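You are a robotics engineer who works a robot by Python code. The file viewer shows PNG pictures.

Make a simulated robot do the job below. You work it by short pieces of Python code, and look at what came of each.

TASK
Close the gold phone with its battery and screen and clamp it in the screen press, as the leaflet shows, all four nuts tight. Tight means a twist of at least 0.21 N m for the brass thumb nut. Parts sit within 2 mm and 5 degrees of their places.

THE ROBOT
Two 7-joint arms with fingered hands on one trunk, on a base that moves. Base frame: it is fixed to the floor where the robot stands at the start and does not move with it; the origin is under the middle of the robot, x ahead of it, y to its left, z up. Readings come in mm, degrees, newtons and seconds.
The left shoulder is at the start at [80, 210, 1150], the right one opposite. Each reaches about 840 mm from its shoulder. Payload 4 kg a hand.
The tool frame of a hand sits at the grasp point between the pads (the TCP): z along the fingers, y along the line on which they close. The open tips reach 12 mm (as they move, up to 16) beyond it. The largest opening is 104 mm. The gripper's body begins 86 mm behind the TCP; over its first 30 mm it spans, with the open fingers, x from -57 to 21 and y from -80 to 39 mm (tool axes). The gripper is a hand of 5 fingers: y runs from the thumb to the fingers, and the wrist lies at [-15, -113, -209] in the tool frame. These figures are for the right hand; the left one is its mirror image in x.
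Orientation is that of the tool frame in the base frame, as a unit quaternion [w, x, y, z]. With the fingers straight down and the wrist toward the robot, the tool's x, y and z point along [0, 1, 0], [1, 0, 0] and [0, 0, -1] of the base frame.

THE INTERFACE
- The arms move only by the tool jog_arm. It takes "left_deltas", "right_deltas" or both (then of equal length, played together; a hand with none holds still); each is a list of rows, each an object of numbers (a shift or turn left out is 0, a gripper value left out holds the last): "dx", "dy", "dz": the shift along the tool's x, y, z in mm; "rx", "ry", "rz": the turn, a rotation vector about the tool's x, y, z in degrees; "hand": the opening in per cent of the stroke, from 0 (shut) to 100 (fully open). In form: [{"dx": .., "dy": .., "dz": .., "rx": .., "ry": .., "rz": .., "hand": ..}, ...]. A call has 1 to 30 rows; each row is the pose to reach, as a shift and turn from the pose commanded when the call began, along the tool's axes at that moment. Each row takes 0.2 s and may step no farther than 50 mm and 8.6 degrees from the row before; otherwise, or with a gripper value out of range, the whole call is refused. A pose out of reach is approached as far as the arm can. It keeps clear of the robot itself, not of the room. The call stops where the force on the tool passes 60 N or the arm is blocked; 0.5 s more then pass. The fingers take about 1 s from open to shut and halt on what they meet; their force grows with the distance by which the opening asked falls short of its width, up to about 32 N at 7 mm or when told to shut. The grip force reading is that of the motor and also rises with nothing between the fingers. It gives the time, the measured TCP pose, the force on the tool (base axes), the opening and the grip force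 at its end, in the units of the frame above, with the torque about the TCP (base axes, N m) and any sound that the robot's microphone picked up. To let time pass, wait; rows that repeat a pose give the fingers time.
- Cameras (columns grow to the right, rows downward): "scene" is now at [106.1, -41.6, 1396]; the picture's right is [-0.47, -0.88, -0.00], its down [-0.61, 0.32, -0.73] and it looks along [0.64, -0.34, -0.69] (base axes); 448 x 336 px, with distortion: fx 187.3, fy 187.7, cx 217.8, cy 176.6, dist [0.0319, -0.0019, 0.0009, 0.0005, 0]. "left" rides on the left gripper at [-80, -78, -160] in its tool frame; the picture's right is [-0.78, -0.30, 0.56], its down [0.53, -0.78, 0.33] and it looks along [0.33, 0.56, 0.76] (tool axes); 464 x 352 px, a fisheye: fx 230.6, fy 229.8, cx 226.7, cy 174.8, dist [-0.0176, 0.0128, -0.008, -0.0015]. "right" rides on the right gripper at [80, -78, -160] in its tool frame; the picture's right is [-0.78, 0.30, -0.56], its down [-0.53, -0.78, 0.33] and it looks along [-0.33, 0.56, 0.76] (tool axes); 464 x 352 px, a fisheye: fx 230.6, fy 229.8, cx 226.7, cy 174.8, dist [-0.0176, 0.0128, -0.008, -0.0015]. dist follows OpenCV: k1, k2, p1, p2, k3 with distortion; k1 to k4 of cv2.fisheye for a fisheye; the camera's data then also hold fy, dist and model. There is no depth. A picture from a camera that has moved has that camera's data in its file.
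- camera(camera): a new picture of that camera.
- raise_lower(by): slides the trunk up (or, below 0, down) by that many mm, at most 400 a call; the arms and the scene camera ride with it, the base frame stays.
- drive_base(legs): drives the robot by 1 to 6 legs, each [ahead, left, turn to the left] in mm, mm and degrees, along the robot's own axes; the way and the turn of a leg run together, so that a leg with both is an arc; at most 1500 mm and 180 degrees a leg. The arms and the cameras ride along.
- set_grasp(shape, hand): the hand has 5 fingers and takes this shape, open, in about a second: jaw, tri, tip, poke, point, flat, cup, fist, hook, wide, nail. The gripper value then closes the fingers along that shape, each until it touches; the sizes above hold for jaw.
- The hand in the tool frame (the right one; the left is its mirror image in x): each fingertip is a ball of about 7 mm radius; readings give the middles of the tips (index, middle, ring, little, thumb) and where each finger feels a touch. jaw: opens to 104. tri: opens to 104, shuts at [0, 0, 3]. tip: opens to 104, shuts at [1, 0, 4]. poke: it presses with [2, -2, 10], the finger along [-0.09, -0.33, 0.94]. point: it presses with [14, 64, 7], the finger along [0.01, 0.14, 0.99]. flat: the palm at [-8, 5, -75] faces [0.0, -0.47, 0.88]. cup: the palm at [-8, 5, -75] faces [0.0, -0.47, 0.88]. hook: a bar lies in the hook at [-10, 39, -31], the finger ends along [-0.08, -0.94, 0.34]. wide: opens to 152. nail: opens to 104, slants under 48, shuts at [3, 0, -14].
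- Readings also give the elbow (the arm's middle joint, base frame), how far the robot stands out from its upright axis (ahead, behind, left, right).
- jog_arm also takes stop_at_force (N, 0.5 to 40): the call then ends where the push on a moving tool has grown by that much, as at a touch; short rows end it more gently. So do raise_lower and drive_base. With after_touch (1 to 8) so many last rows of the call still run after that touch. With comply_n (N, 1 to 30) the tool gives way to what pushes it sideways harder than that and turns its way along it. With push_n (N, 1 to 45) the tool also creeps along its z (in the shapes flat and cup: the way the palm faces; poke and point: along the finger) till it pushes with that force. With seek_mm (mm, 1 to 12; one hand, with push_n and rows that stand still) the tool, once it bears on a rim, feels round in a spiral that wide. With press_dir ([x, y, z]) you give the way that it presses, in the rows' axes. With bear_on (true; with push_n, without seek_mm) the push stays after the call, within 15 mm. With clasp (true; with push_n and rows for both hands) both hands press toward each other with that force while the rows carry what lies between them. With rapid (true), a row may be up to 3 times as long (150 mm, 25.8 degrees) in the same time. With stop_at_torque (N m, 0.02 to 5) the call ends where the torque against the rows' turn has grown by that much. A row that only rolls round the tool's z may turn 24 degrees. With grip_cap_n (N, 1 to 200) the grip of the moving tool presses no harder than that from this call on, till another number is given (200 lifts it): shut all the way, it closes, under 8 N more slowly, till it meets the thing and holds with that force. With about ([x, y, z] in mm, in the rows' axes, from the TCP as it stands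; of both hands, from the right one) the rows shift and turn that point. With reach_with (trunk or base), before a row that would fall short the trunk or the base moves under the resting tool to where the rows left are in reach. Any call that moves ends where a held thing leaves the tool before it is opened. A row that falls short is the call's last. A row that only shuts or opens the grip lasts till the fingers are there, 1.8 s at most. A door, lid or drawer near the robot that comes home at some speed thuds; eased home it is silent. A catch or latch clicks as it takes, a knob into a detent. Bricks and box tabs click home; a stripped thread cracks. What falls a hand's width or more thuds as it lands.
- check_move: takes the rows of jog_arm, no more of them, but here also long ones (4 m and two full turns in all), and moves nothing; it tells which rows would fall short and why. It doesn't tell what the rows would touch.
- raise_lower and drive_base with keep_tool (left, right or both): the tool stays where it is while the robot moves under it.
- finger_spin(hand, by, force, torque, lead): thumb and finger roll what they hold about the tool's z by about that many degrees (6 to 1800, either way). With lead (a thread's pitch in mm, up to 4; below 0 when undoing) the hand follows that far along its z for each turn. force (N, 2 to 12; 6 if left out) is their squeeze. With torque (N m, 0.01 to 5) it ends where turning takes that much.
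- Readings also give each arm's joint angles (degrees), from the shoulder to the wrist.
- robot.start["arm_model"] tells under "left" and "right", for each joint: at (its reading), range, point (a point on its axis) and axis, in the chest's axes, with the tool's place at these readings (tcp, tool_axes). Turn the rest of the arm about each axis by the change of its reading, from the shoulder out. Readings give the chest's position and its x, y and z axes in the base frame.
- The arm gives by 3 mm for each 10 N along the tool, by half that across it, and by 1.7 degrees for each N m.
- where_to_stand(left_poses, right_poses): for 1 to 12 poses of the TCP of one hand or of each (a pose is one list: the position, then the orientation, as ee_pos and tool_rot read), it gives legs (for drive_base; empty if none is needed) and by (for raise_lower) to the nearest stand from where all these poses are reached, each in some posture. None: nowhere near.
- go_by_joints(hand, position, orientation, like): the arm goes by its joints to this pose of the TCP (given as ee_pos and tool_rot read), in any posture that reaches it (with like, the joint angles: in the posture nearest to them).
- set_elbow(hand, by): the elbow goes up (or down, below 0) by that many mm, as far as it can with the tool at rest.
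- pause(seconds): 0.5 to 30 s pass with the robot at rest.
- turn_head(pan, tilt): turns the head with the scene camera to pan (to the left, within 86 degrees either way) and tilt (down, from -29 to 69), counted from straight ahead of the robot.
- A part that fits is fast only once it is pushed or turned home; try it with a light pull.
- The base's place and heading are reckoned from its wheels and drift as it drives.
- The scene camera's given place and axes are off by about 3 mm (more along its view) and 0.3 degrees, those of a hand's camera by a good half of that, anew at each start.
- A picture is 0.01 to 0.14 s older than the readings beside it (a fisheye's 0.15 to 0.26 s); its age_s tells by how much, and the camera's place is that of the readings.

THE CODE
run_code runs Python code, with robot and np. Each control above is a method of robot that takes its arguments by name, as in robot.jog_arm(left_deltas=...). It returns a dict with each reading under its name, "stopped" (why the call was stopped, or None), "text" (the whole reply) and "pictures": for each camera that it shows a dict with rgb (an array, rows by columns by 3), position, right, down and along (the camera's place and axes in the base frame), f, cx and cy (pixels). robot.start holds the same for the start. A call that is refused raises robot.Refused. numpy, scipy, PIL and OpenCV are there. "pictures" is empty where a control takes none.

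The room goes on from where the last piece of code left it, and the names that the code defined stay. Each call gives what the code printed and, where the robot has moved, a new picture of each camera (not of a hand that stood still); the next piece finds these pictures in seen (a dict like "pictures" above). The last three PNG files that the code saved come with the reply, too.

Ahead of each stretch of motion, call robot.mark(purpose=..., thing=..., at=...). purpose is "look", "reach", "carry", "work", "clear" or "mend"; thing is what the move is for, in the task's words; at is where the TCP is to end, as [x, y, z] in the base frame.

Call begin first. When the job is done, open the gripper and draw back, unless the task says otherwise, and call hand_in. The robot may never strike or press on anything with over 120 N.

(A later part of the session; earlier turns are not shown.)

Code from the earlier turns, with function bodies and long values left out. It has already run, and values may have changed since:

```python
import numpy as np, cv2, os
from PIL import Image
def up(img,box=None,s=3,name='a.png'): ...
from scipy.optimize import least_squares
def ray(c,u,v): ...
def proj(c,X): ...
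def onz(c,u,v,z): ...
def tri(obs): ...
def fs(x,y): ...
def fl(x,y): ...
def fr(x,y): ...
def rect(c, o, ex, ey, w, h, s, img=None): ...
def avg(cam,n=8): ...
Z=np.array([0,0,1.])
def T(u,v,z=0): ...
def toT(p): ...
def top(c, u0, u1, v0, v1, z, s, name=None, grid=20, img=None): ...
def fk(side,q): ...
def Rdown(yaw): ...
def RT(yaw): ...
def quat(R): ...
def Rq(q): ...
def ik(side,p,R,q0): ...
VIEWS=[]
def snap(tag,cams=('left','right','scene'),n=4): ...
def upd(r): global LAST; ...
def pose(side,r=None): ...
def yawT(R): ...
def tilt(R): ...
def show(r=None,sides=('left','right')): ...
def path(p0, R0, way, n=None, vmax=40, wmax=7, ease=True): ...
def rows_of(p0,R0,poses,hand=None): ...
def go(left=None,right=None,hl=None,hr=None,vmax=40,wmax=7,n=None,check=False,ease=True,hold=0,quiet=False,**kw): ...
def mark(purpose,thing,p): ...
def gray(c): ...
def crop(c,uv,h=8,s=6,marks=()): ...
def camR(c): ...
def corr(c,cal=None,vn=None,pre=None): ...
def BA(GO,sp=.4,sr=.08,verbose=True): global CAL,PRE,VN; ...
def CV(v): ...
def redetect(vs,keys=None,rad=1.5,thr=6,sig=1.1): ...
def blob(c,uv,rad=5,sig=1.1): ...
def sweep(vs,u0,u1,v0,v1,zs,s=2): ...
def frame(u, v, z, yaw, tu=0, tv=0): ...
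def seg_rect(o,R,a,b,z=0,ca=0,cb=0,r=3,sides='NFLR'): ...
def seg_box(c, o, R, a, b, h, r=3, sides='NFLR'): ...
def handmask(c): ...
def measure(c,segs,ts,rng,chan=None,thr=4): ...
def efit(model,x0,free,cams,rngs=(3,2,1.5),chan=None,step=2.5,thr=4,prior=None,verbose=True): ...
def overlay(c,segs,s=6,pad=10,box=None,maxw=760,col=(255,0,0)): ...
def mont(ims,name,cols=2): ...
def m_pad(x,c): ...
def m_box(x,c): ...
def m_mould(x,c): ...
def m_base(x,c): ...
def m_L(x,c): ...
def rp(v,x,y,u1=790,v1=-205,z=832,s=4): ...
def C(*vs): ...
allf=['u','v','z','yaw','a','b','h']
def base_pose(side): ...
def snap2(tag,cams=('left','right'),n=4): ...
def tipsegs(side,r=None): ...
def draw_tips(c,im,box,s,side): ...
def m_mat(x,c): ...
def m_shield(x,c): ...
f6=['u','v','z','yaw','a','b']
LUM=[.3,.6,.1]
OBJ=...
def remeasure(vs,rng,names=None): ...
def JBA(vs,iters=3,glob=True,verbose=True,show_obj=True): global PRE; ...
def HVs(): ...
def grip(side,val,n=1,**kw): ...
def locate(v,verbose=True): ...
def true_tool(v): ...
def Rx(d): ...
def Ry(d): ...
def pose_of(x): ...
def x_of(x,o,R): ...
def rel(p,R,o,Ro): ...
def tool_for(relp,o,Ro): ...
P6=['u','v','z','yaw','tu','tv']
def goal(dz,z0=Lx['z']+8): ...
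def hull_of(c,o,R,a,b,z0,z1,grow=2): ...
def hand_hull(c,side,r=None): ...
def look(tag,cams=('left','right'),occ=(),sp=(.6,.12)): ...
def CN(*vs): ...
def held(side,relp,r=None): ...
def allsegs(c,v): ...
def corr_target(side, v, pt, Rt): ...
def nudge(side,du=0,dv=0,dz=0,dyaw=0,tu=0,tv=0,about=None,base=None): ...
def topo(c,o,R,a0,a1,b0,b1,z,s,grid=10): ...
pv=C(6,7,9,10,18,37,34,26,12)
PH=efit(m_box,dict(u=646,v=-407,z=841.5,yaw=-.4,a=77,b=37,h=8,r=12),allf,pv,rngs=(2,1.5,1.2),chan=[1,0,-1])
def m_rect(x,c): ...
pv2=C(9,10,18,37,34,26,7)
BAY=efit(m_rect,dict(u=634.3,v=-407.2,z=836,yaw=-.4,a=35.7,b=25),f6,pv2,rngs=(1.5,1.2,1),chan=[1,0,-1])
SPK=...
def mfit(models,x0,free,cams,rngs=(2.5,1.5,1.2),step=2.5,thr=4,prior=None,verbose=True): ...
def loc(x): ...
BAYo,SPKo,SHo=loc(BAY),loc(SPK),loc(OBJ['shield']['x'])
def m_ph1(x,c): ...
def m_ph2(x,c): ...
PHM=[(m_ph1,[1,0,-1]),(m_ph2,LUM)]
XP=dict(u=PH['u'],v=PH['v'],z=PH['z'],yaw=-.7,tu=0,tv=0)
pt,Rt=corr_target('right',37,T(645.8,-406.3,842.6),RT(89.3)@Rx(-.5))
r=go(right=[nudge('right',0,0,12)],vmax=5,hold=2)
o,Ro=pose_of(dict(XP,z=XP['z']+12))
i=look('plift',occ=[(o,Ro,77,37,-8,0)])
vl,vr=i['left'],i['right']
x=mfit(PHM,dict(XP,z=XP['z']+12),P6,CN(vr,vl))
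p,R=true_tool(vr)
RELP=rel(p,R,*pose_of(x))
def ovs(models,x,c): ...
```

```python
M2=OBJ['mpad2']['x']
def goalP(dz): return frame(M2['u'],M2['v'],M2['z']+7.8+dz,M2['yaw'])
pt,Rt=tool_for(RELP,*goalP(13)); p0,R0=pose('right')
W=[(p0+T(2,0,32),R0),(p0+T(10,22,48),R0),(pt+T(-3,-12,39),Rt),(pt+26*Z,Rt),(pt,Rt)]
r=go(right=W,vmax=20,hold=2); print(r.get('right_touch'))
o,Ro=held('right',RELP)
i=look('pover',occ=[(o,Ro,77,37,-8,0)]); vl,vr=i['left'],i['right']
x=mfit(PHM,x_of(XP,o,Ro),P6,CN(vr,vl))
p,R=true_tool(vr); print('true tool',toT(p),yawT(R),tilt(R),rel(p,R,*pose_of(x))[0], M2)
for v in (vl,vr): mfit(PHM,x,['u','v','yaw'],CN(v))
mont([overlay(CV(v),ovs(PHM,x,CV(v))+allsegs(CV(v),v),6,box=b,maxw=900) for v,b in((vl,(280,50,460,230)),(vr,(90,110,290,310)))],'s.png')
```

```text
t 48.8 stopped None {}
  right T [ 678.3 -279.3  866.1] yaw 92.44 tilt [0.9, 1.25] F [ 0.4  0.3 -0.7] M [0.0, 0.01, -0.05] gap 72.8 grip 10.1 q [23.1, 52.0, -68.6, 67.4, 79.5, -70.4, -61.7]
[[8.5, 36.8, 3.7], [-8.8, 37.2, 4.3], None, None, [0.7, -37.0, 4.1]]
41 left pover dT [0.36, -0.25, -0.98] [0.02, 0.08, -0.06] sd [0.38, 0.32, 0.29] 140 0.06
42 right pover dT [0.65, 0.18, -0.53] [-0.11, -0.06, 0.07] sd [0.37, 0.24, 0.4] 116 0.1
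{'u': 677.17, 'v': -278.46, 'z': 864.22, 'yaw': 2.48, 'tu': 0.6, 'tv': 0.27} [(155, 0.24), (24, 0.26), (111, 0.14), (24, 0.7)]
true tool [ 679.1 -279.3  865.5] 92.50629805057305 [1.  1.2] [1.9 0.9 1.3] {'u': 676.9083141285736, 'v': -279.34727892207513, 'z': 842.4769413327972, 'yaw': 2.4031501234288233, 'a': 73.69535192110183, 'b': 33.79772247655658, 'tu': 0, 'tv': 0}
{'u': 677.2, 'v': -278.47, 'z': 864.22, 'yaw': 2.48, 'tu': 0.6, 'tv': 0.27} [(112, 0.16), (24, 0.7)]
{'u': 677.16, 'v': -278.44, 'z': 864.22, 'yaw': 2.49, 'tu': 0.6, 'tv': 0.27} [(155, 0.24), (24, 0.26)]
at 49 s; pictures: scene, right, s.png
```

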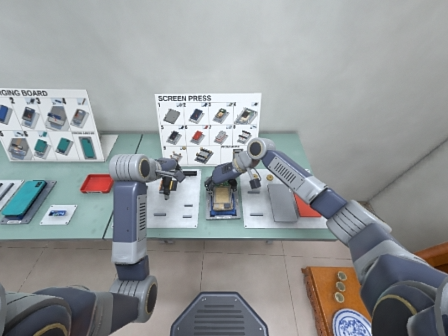

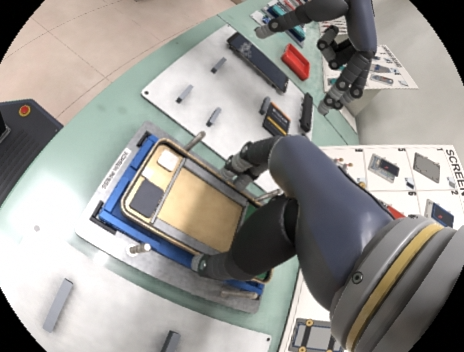

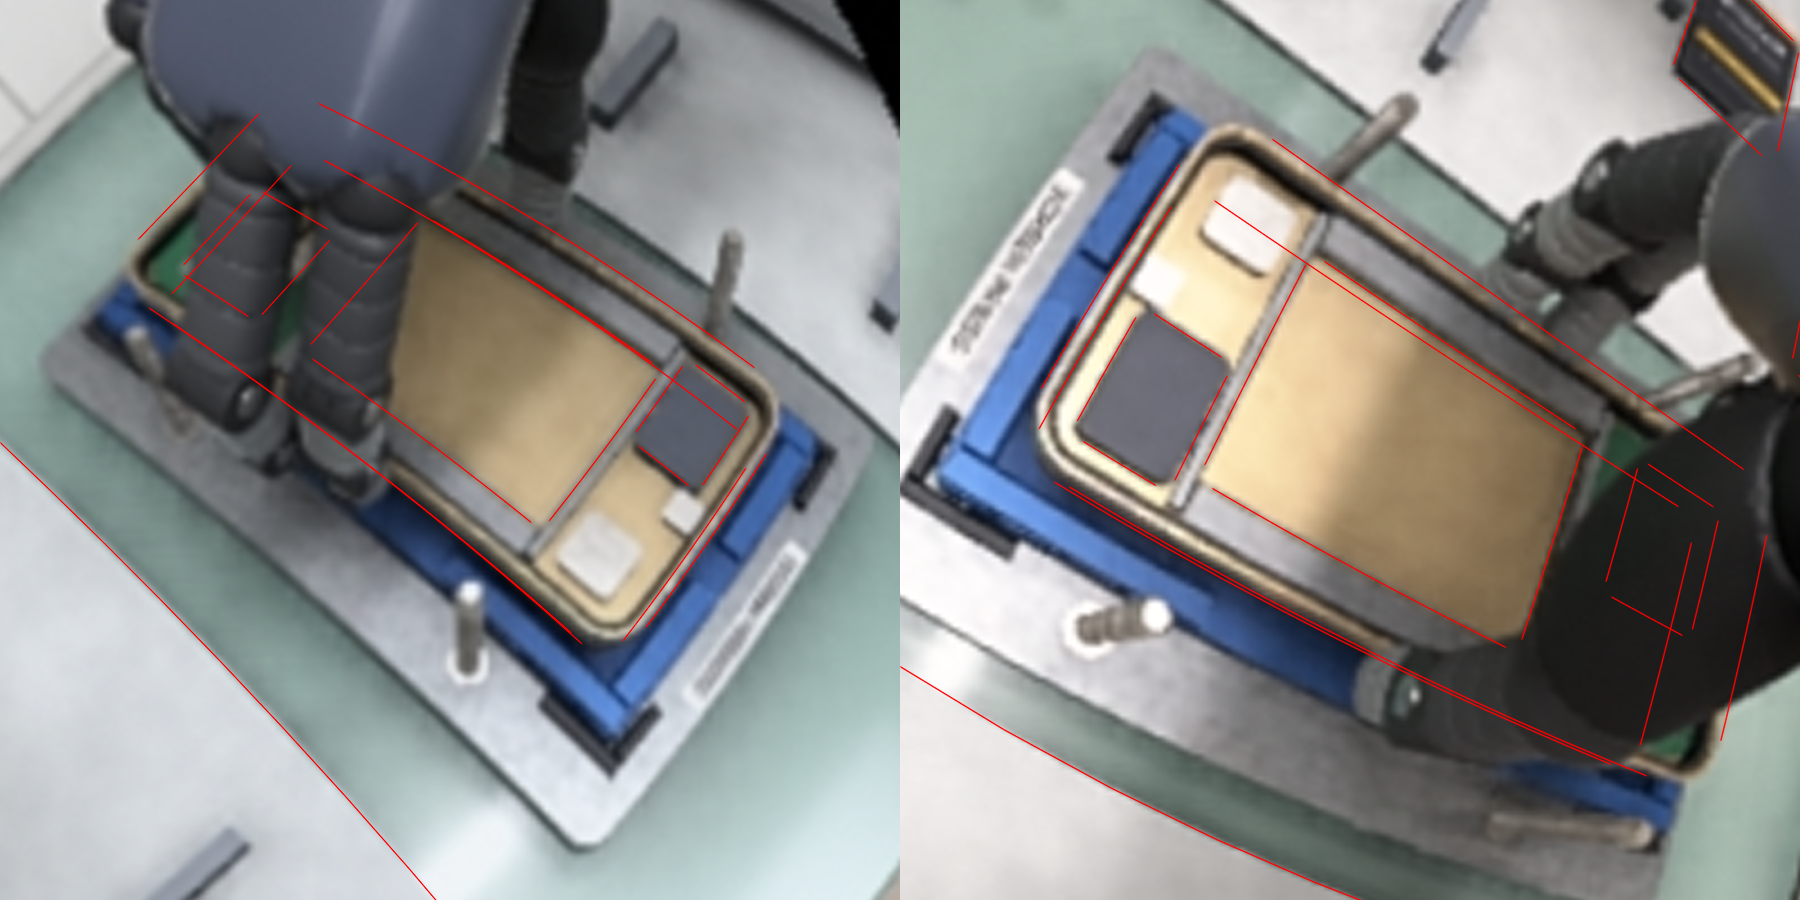

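```python
def m_Lout(x,c):
    s=m_L(x,c); return [s[i] for i in range(len(s)) if i%2==1]
Lx=OBJ['L']['x']
OBJ['Lout']=dict(m=m_Lout,x=Lx,f=['t'],ch=LUM,v0=34,v1=10**6,step=2)
o,R=pose_of(Lx); q=toT(o+R@np.array([-93.5,0,0]))
LB=efit(m_rect,dict(u=q[0],v=q[1],z=833.6,yaw=2.4,a=3.7,b=24.5),f6,C(12,15,19,28,34,36,37,40,42,18),rngs=(1.5,1.2,1),chan=LUM,step=2)
OBJ['label']=dict(m=m_rect,x=LB,f=f6,ch=LUM,v0=0,v1=10**6,step=2.5)
def m_base2(x,c):
    o,R=frame(x['u'],x['v'],x['z'],x['yaw']); return seg_rect(o,R,x['a'],x['b'],r=9)
BS=efit(m_base2,dict(u=676.8,v=-279.5,z=833.4,yaw=2.4,a=98,b=65),f6,C(9,12,15,19,28,34,36,37,40,42,18,41),rngs=(1.5,1.2,1),chan=LUM)
OBJ['base']=dict(m=m_base2,x=BS,f=f6,ch=LUM,v0=0,v1=10**6,step=5,thr=8)
remeasure(HVs(),1.2); JBA(HVs(),3,verbose=2,show_obj=['mpad2','L','label','base'])
x=mfit(PHM,x,P6,CN(vr,vl))
du,dv,dy=M2['u']-x['u'],M2['v']-x['v'],M2['yaw']-x['yaw']; print(du,dv,dy)
W=[nudge('right',du,dv,-4,dy,tu=-x['tu']*.7),nudge('right',du,dv,-8,dy,tu=-x['tu']*.7)]
r=go(right=W,vmax=3,stop_at_force=3,hold=1)
o,Ro=held('right',RELP)
i=look('plow',occ=[(o,Ro,77,37,-8,0)]); vl,vr=i['left'],i['right']
x=mfit(PHM,x_of(XP,o,Ro),P6,CN(vr,vl))
```

```text
{'u': 582.34, 'v': -283.38, 'z': 834.7, 'yaw': 2.57, 'a': 3.57, 'b': 24.35}
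   per view n, med|r|: [(33, 0.14), (33, 0.2), (22, 0.22), (36, 0.08), (25, 0.22), (29, 0.09), (28, 0.22), (28, 0.21), (37, 0.25), (23, 0.16)]
{'u': 676.55, 'v': -279.54, 'z': 834.43, 'yaw': 2.39, 'a': 97.91, 'b': 65.17}
   per view n, med|r|: [(108, 0.12), (133, 0.14), (127, 0.14), (124, 0.12), (121, 0.13), (139, 0.23), (161, 0.09), (81, 0.15), (63, 0.2), (154, 0.26), (98, 0.14), (117, 0.1)]
left [2.43, 0.21, 2.34, -0.17, 0.09, 0.04] [0.25, 0.19, 0.25, 0.04, 0.04, 0.04]
right [1.31, 1.25, 0.01, 0.05, 0.24, -0.05] [0.31, 0.25, 0.36, 0.04, 0.04, 0.05]
41 left pover dT [0.26, -0.19, -0.95] [0.01, 0.07, -0.04] sd [0.35, 0.29, 0.25] 240 0.07
42 right pover dT [0.27, -0.03, -0.79] [-0.07, -0.08, 0.08] sd [0.31, 0.27, 0.32] 238 0.1
L {'u': 676.46, 'v': -279.52, 'z': 832.62, 'yaw': 2.39, 'a': 87.07, 'b': 45.94, 't': 3.62, 'h': 4.61}
mpad2 {'u': 676.58, 'v': -279.29, 'z': 840.81, 'yaw': 2.42, 'a': 73.7, 'b': 33.8, 'tu': 0, 'tv': 0}
label {'u': 582.09, 'v': -283.41, 'z': 833.16, 'yaw': 2.5, 'a': 3.53, 'b': 24.34}
base {'u': 676.34, 'v': -279.59, 'z': 832.76, 'yaw': 2.42, 'a': 97.93, 'b': 65.23}
{'u': 676.83, 'v': -278.6, 'z': 862.43, 'yaw': 2.5, 'tu': 0.68, 'tv': 0.15} [(155, 0.22), (25, 0.33), (114, 0.13), (25, 0.84)]
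-0.2509599068262105 -0.68996916620722 -0.07550419410436593
t 50.2 stopped None {}
  right T [ 678.2 -279.8  855.3] yaw 92.55 tilt [0.96, 0.68] F [-0.4 -0.2 -1. ] M [-0.02, -0.03, 0.02] gap 72.8 grip 10.6 q [22.7, 51.6, -68.8, 66.4, 79.0, -69.9, -62.3]
43 left plow dT [0.23, -0.21, -1.09] [0.03, 0.05, -0.04] sd [0.33, 0.24, 0.21] 247 0.07
44 right plow dT [-0.37, -0.15, 0.5] [-0.02, -0.09, 0.0] sd [0.23, 0.15, 0.23] 264 0.11
{'u': 676.96, 'v': -278.6, 'z': 856.55, 'yaw': 1.89, 'tu': 1.87, 'tv': 1.5} [0, 0, (114, 0.17), (26, 0.52)]
at 50 s; pictures: scene, right
```

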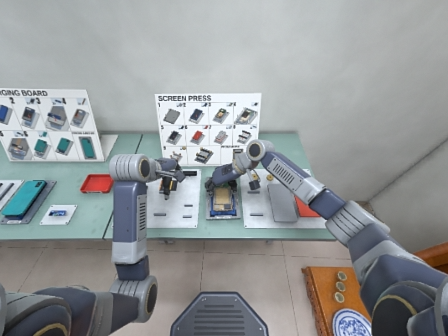

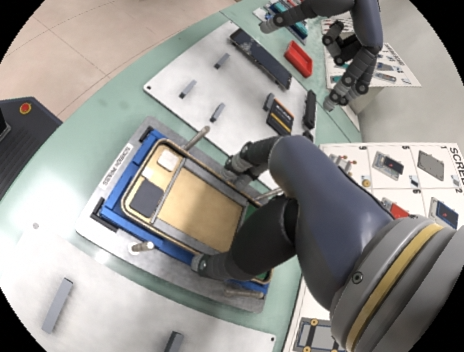

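```python
OBJ['Lout']['x']=dict(OBJ['L']['x']); OBJ['Lout']['f']=['u','v','z','yaw','a','b']
def hand_hull(c,side,r=None):
    r=r or c['read']; p,R=pose(side,r); sx=-1 if side=='left' else 1
    tips=np.array(r[side+'_fingertips'])
    pts=[p+R@(t+d) for t in tips for d in 10*np.r_[np.eye(3),-np.eye(3)]]
    pts+=[p+R@np.array([sx*x,y,z]) for x,y,z in [(24,70,-45),(-58,60,-45),(-58,-68,-90),(24,-68,-90),(24,40,-130),(-58,40,-130),(30,-160,-200),(-60,-160,-200),(30,-60,-240),(-60,-60,-240)]]
    pts=np.array(pts); d=pts-c['position']; ok=(d@c['along'])/np.linalg.norm(d,axis=1)>.2
    if ok.sum()<3: return None
    return cv2.convexHull(proj(c,pts[ok]).astype(np.float32))[:,0]
def look(tag,cams=('left','right'),occ=(),sp=(.7,.12),verbose=True):
    idx=snap2(tag,cams)
    for k,v in idx.items():
        VIEWS[v]['sp']=sp; c=CV(v); ex=[hull_of(c,*a) for a in occ]
        h=hand_hull(c,'left' if k=='right' else 'right')
        VIEWS[v]['xh']=[h] if h is not None else []
        VIEWS[v]['extra']=ex+VIEWS[v]['xh']; locate(v,verbose)
    return idx
def CN(*vs):
    out=[]
    for v in vs:
        c=dict(CV(v)); h=hand_hull(c,'left' if c['cam']=='right' else 'right'); c['extra']=[h] if h is not None else []; out.append(c)
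    return out
remeasure(HVs(),1.2); JBA(HVs(),6,verbose=2,show_obj=['mpad2','L','Lout','label','base','matA'])
o,Ro=held('right',RELP)
x=mfit(PHM,x_of(XP,o,Ro),P6,CN(vr,vl))
for v in (vl,vr): mfit(PHM,x,['u','v','yaw'],CN(v))
mont([overlay(CV(v),ovs(PHM,x,CV(v))+allsegs(CV(v),v),6,box=b,maxw=900) for v,b in((vl,(280,50,460,230)),(vr,(70,110,290,310)))],'s.png')
```

```text
left [1.5, -0.24, 1.25, -0.17, 0.08, 0.02] [0.52, 0.38, 0.67, 0.06, 0.05, 0.07]
right [2.36, 0.6, -1.13, 0.05, 0.23, -0.07] [0.63, 0.43, 0.73, 0.06, 0.04, 0.07]
43 left plow dT [0.29, -0.13, -0.93] [0.03, 0.06, -0.04] sd [0.34, 0.28, 0.25] 249 0.07
44 right plow dT [-0.22, -0.15, 0.57] [-0.02, -0.06, 0.0] sd [0.31, 0.25, 0.3] 266 0.1
matA {'u': 685.16, 'v': -33.26, 'z': 825.23, 'yaw': -0.04, 'a': 137.62, 'b': 154.82}
L {'u': 676.57, 'v': -279.35, 'z': 834.21, 'yaw': 2.4, 'a': 87.06, 'b': 45.95, 't': 3.56, 'h': 4.58}
mpad2 {'u': 676.69, 'v': -279.11, 'z': 842.4, 'yaw': 2.44, 'a': 73.7, 'b': 33.8, 'tu': 0, 'tv': 0}
Lout {'u': 676.48, 'v': -279.39, 'z': 835.04, 'yaw': 2.38, 'a': 86.91, 'b': 46.07, 't': 3.62, 'h': 4.61}
label {'u': 582.21, 'v': -283.26, 'z': 834.72, 'yaw': 2.5, 'a': 3.54, 'b': 24.34}
base {'u': 676.49, 'v': -279.41, 'z': 834.35, 'yaw': 2.42, 'a': 97.96, 'b': 65.22}
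{'u': 677.41, 'v': -279.26, 'z': 856.11, 'yaw': 2.19, 'tu': -0.05, 'tv': -0.15} [(146, 0.25), (24, 0.41), (79, 0.29), (14, 0.7)]
{'u': 677.6, 'v': -280.01, 'z': 856.11, 'yaw': 0.62, 'tu': -0.05, 'tv': -0.15} [(78, 0.27), (14, 0.51)]
{'u': 677.35, 'v': -279.22, 'z': 856.11, 'yaw': 2.33, 'tu': -0.05, 'tv': -0.15} [(147, 0.26), (24, 0.32)]
at 50 s; pictures: s.png
```

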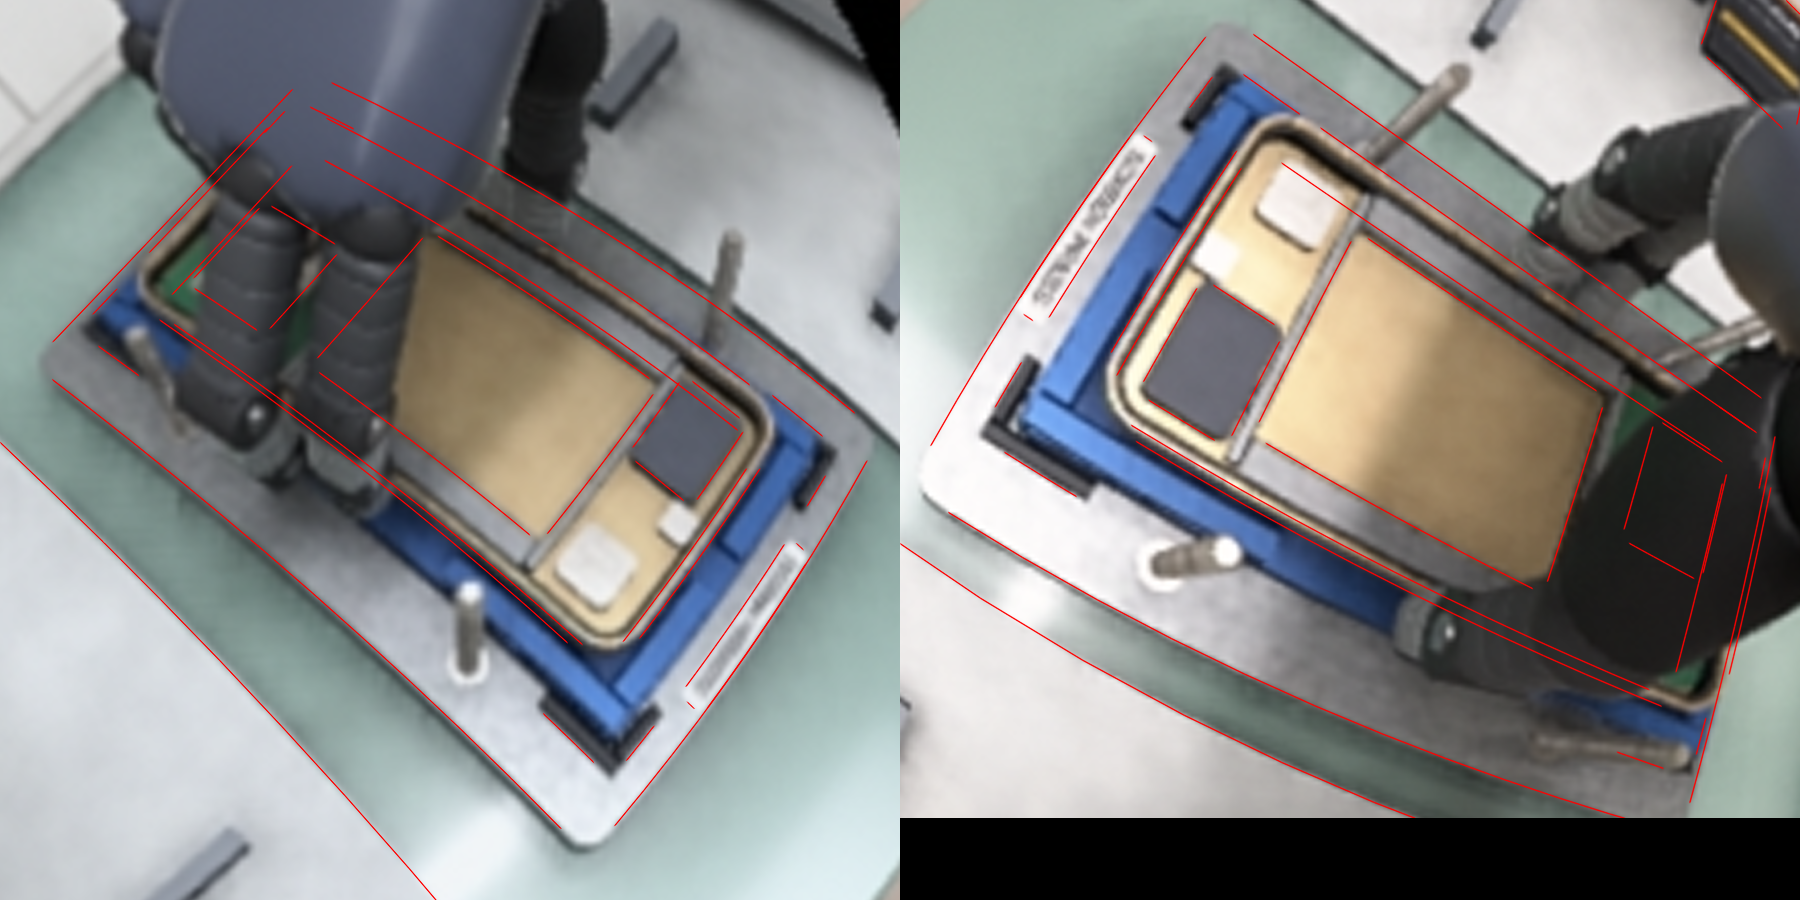

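```python
W=[nudge('right',-.6,.1,-1.5,.05),nudge('right',-.6,.1,-8,.05)]
r=go(right=W,vmax=1.5,stop_at_force=3.5); print(r.get('right_touch'))
o,Ro=held('right',RELP)
i=look('pdown2',occ=[(o,Ro,77,37,-8,0)]); vl,vr=i['left'],i['right']
x=mfit(PHM,x_of(XP,o,Ro),P6,CN(vr,vl))
mfit(PHM,x,['u','v','yaw'],CN(vr))
mont([overlay(CV(v),[(T(0,0,0),T(0,0,1))],6,box=b,maxw=900) for v,b in((vl,(280,70,440,220)),(vr,(70,110,250,300)))],'s.png')
```

```text
t 52.1 stopped stopped in row 7 (right hand): the force on the tool changed by as much as was asked; the commanded pose now lies on the row's line, as far along as the tool got {}
  right T [ 677.1 -279.9  854.8] yaw 92.43 tilt [0.95, 0.79] F [0.2 0.4 0.7] M [0.04, 0.02, 0.0] gap 72.1 grip 10.6 q [22.7, 51.1, -68.8, 66.2, 78.8, -69.7, -62.6]
[[10.3, 37.1, 4.5], [-9.1, 38.7, 6.0], None, None, [-0.2, -36.9, 4.3]]
45 left pdown2 dT [0.4, -0.15, -1.22] [0.02, 0.06, -0.03] sd [0.34, 0.25, 0.21] 240 0.06
46 right pdown2 dT [-0.67, 0.02, -0.62] [0.0, -0.08, 0.04] sd [0.22, 0.14, 0.2] 274 0.11
{'u': 676.5, 'v': -279.07, 'z': 852.24, 'yaw': 2.6, 'tu': -0.09, 'tv': 1.39} [(157, 0.34), (25, 0.51), (78, 0.33), (16, 0.78)]
{'u': 676.39, 'v': -279.04, 'z': 852.24, 'yaw': 2.65, 'tu': -0.09, 'tv': 1.39} [(157, 0.38), (24, 0.37)]
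at 52 s; pictures: scene, right, s.png
```

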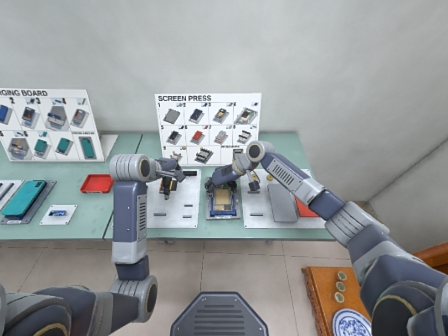

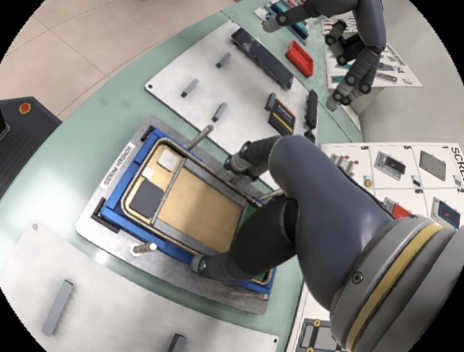

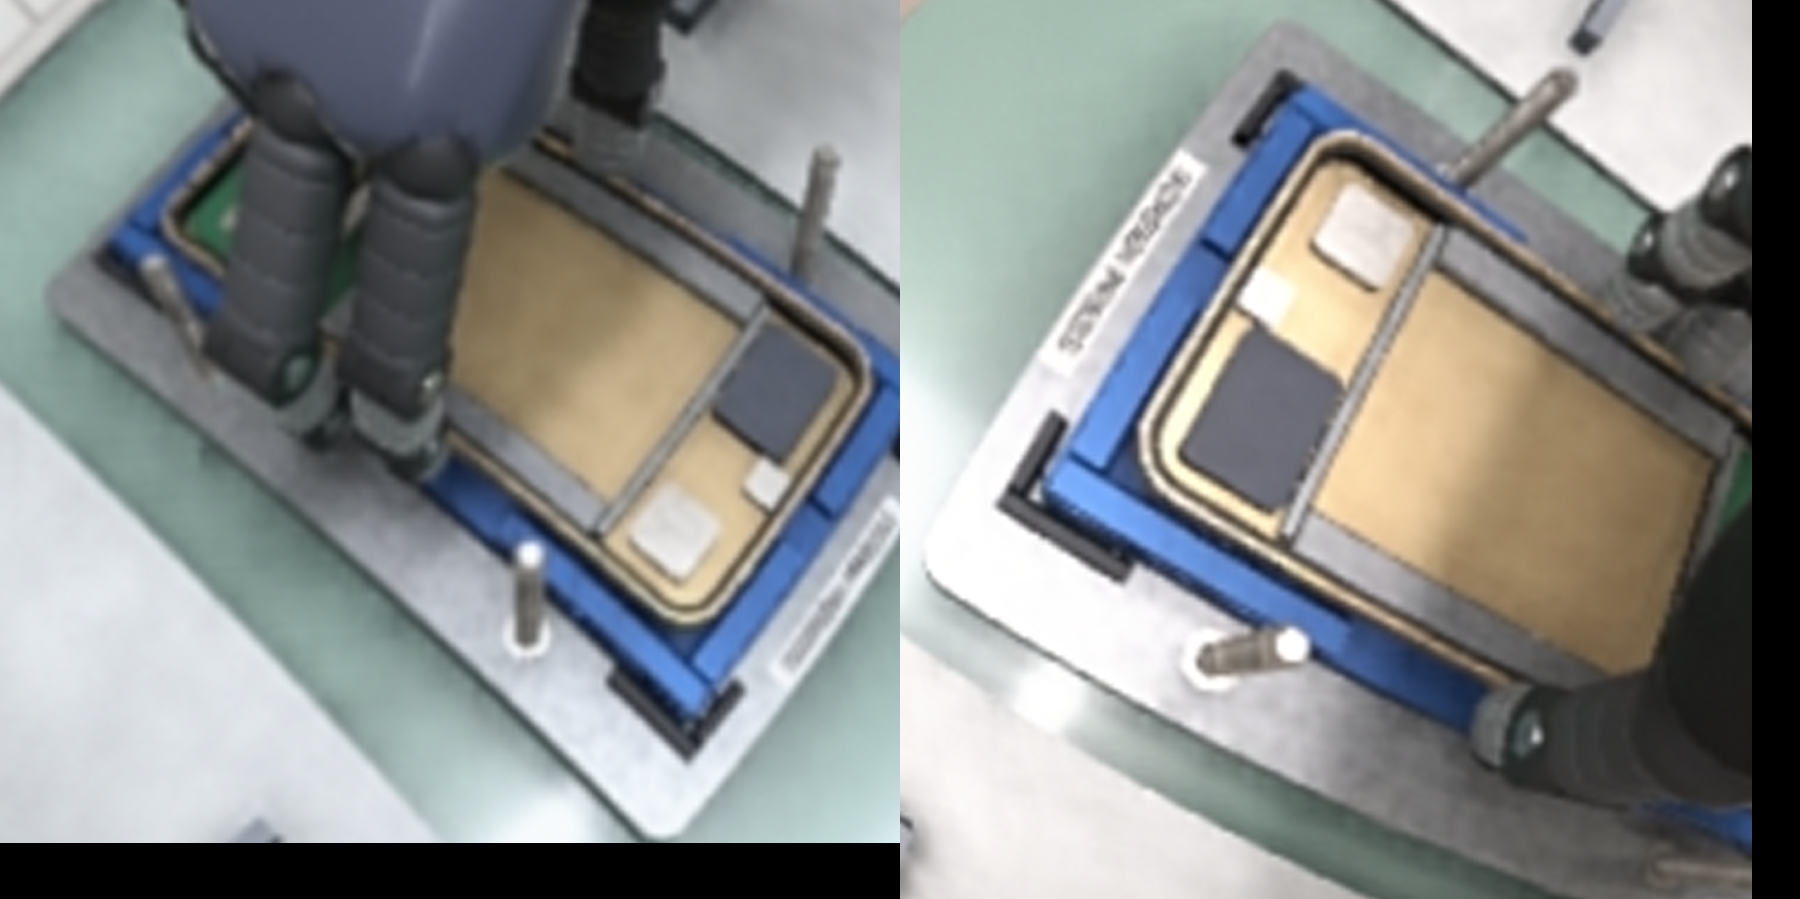

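```python
mark('clear','gold phone',T(677,-290,915))
r=upd(robot.jog_arm(right_deltas=[{'hand':70},{'hand':75},{'hand':80},{'hand':84}])); show(r,('right',))
r=go(right=[nudge('right',0,0,45),nudge('right',0,-10,60)],vmax=22,hold=1)
i=look('pset',occ=[(*goalP(0),77,37,-8,0)]); vl,vr=i['left'],i['right']
x=mfit(PHM,x_of(XP,*goalP(0)),P6,CN(vr,vl))
mont([overlay(CV(v),ovs(PHM,x,CV(v)),6,pad=20,maxw=900) for v in (vl,vr)],'s.png')
```

```text
t 54.0 stopped None {}
  right T [ 676.9 -279.3  852.7] yaw 92.55 tilt [0.96, 0.68] F [-0.7 -0.2  0.2] M [0.01, 0.03, -0.03] gap 88.1 grip 0.0 q [22.6, 51.1, -68.8, 66.2, 78.7, -69.6, -62.6]
t 55.4 stopped None {}
  right T [ 675.9 -289.2  912. ] yaw 92.43 tilt [1.08, 0.69] F [ 0.1 -0.3  0. ] M [0.01, 0.01, 0.0] gap 88.2 grip 0.0 q [24.7, 55.3, -66.0, 72.7, 79.8, -76.2, -56.9]
47 left pset dT [0.14, -0.19, -0.85] [0.02, 0.06, -0.04] sd [0.34, 0.25, 0.21] 245 0.06
48 right pset dT [0.55, 0.84, -1.21] [-0.06, -0.0, -0.07] sd [0.34, 0.26, 0.3] 194 0.11
{'u': 676.52, 'v': -279.75, 'z': 850.29, 'yaw': 2.06, 'tu': 0.34, 'tv': -0.36} [(161, 0.28), (35, 0.28), (127, 0.28), (13, 0.87)]
at 55 s; pictures: scene, right, s.png
```

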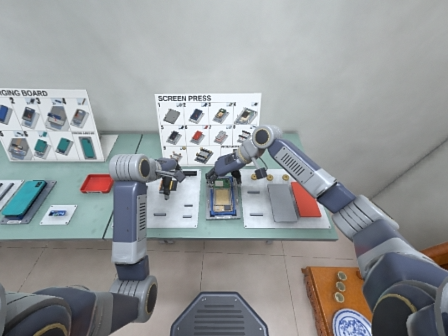

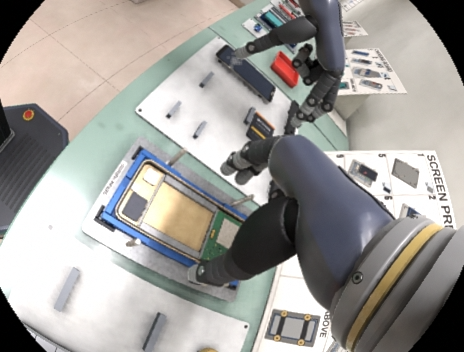

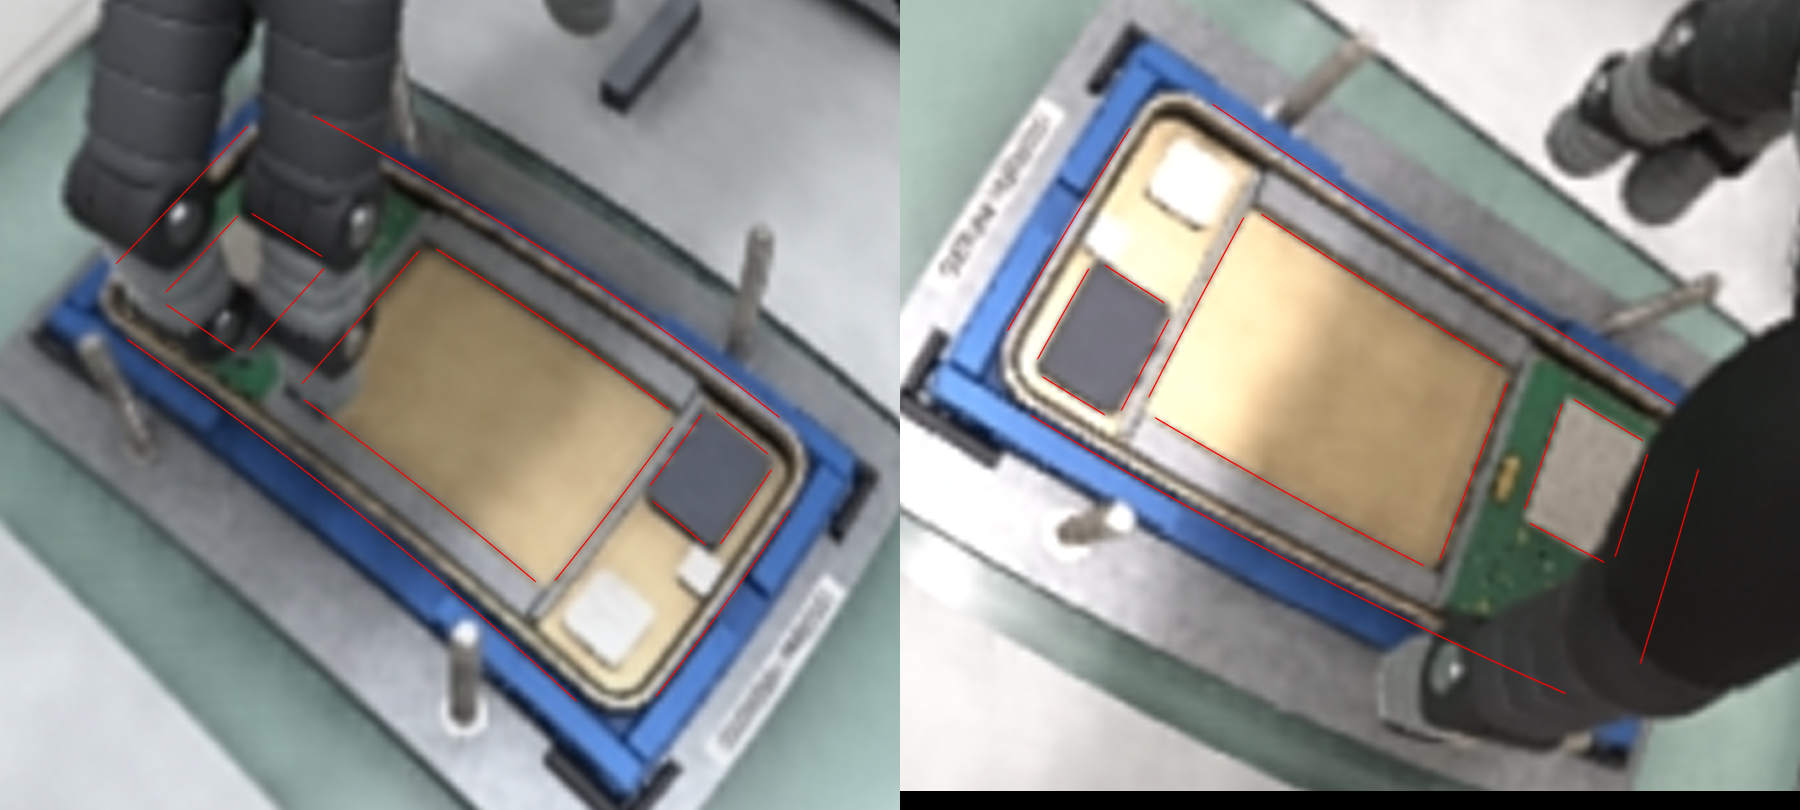

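```python
XP2=x
OBJ['mpad2']['v1']=40
BT=OBJ['bat']['x']; print(BT)
mark('reach','battery',T(BT['u'],BT['v'],836))
r=upd(robot.set_grasp(shape='nail',hand='left')); print(r['left_fingertips'],r['left_finger_gap'])
r=go(left=[(T(725,-62,895),RT(10))],hl=68,vmax=25,hold=2); print(r['left_fingertips'])
i=look('bhover',occ=[(*goalP(0),77,37,-8,0)]); vl,vr=i['left'],i['right']
c=CV(vl); box=np.array([150,110,310,290]); im=overlay(c,m_box(BT,c),6,box=box,maxw=1300); draw_tips(c,im,box,6,'left'); Image.fromarray(im).save('l.png')
c=CV(vr); uv=proj(c,pose('left')[0]).astype(int); box=np.r_[uv-[50,55],uv+[50,45]]; im=overlay(c,m_box(BT,c),11,box=box,maxw=1300); draw_tips(c,im,box,11,'left'); Image.fromarray(im).save('r.png')
```

```text
{'u': 731.8742471560122, 'v': -55.38540873076163, 'z': 828.5280652962673, 'yaw': 90.05081417303697, 'a': 34.210623969807514, 'b': 25.015011096698426, 'h': 3.3836237648622807}
[[-0.9, 58.1, 3.2], [8.7, -2.7, -45.2], [25.4, -7.2, -55.2], [36.5, -7.6, -61.8], [0.3, -59.2, 0.8]] 96.4
t 58.7 stopped None {}
  left T [724.2 -61.7 894.9] yaw 10.14 tilt [0.25, -0.04] F [-0.3  0.  -0.6] M [-0.03, 0.0, 0.02] gap 71.3 grip 0.0 q [-7.0, 22.2, 6.9, 93.8, -8.4, -78.9, 8.5]
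[[-0.5, 42.4, 2.6], [8.4, -4.4, -47.6], [25.4, -7.2, -55.2], [36.5, -7.6, -61.8], [-0.4, -42.7, 2.4]]
49 left bhover dT [0.76, -0.04, -0.02] [-0.1, -0.04, 0.06] sd [0.34, 0.31, 0.24] 216 0.08
50 right bhover dT [0.29, -0.49, 0.33] [0.02, -0.05, -0.06] sd [0.35, 0.24, 0.29] 201 0.1
at 59 s; pictures: scene, left, l.png, r.png
```

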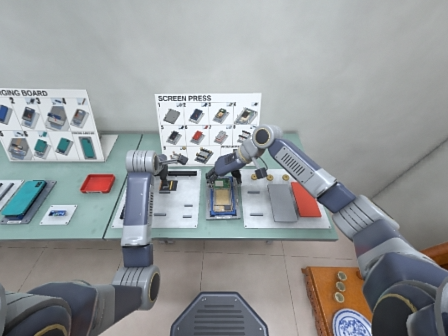

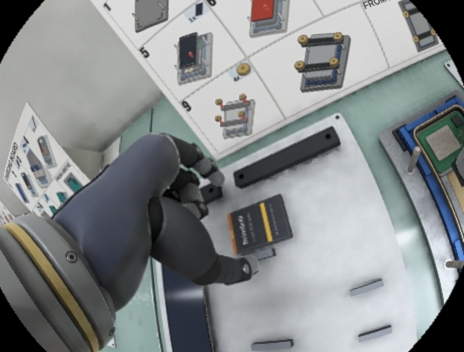

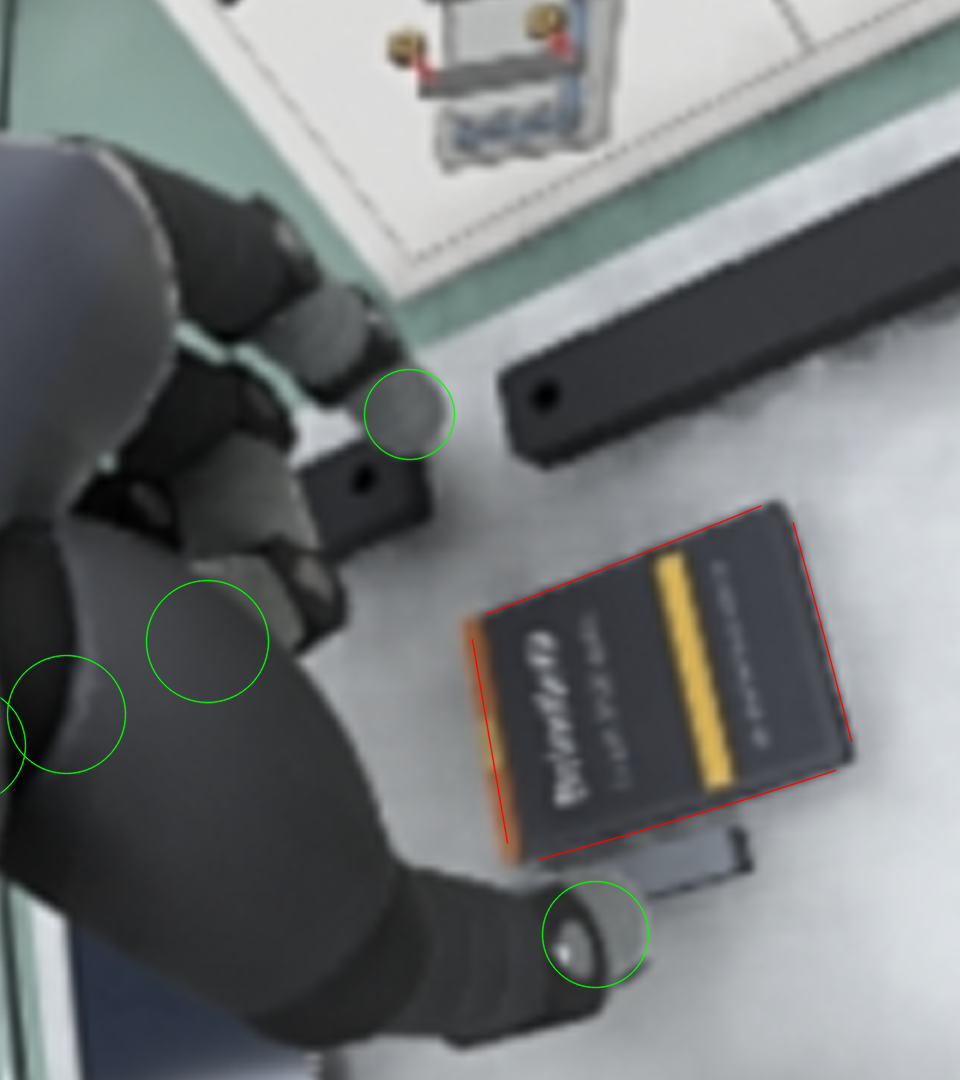

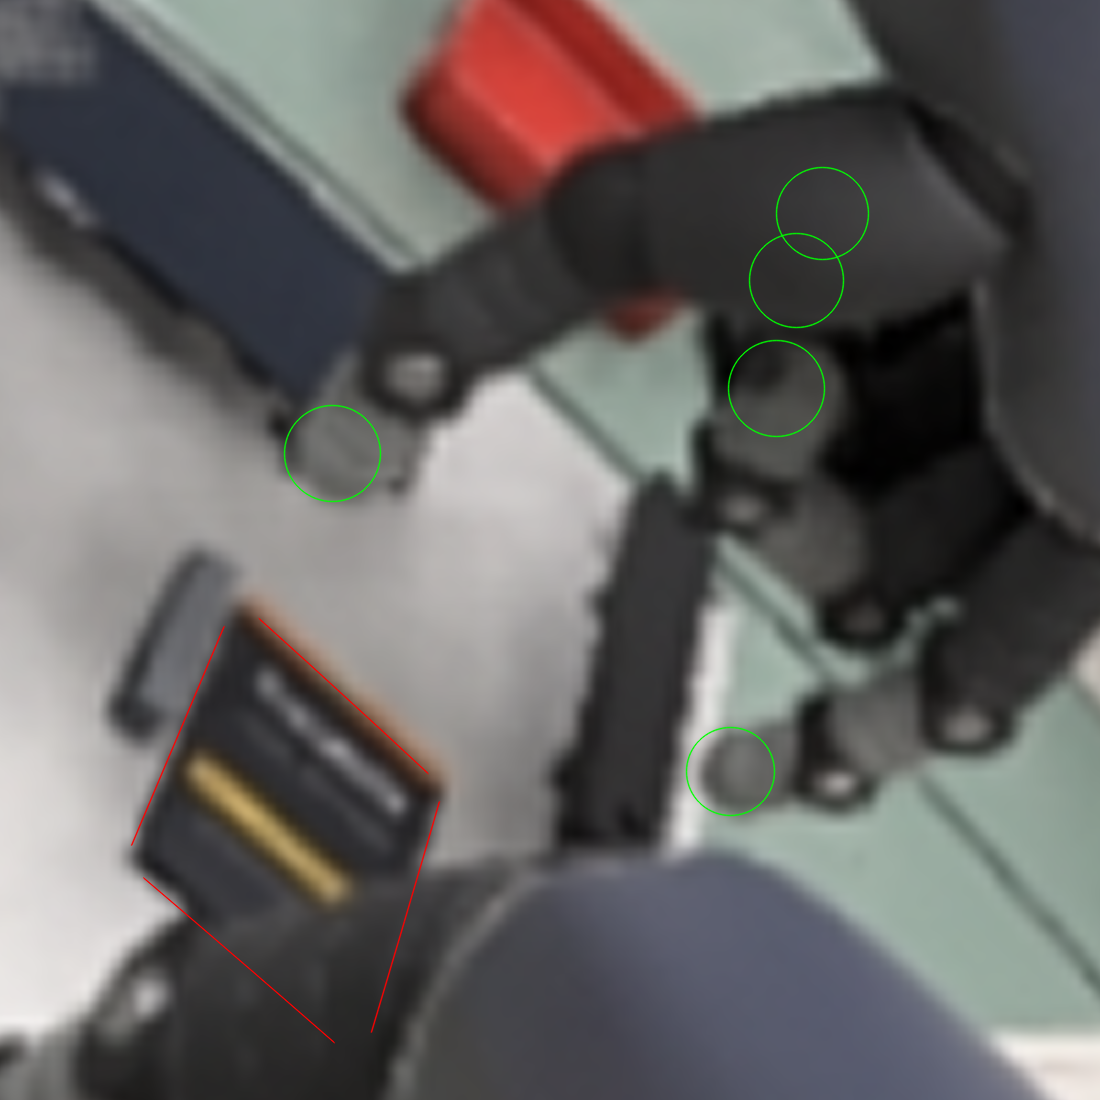

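```python
r=go(left=[(T(730,-22,862),RT(0))],hl=46,vmax=18,hold=2); print(r['left_fingertips'])
i=look('bhover2',occ=[(*goalP(0),77,37,-8,0)]); vl,vr=i['left'],i['right']
c=CV(vl); box=np.array([160,120,320,290]); im=overlay(c,m_box(BT,c),6,box=box,maxw=1300); draw_tips(c,im,box,6,'left'); Image.fromarray(im).save('l.png')
def sideview(c,side,h=60,z0=-20,z1=70,s=9):
    p,R=pose(side,c['read']); return rect(c,p+R@np.array([0,-h,-z1]),R[:,1],R[:,2],2*h,z1-z0,s)
def sv(c,side,h=60,z0=-20,z1=70,s=7):
    im=sideview(c,side,h,z0,z1,s).copy()
    for t in np.array(c['read'][side+'_fingertips'])[[0,4]]: cv2.circle(im,(int((t[1]+h)*s),int((t[2]+z1)*s)),7*s,(0,255,0),1,cv2.LINE_AA)
    for y in range(-h,h+1,10): cv2.line(im,((y+h)*s,im.shape[0]-12),((y+h)*s,im.shape[0]),(255,0,0),1)
    for z in range(-z1,-z0+1,10): cv2.line(im,(0,(z+z1)*s),(12,(z+z1)*s),(255,0,0),1)
    return im
g=lambda im:(255*(im/255.)**.65).astype(np.uint8)
Image.fromarray(g(np.hstack([sv(CV(vr),'left'),sv(CV(vl),'left')]))).save('r.png')
```

```text
t 60.3 stopped None {}
  left T [730.3 -22.8 861.9] yaw 0.16 tilt [-0.4, -0.12] F [-0.2 -0.2  0.3] M [-0.04, 0.0, 0.0] gap 48.8 grip 0.1 q [0.6, 21.6, 9.3, 87.8, 2.9, -72.9, -10.3]
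[[-0.3, 31.4, -13.8], [8.4, -4.4, -47.6], [25.5, -7.0, -55.9], [37.7, -7.9, -61.7], [-1.0, -30.5, -14.2]]
51 left bhover2 dT [-0.36, -0.33, -0.17] [-0.04, -0.02, -0.05] sd [0.26, 0.28, 0.16] 232 0.09
52 right bhover2 dT [0.31, -0.51, 0.16] [0.03, -0.05, -0.07] sd [0.34, 0.23, 0.3] 204 0.11
at 60 s; pictures: scene, left, l.png, r.png
```

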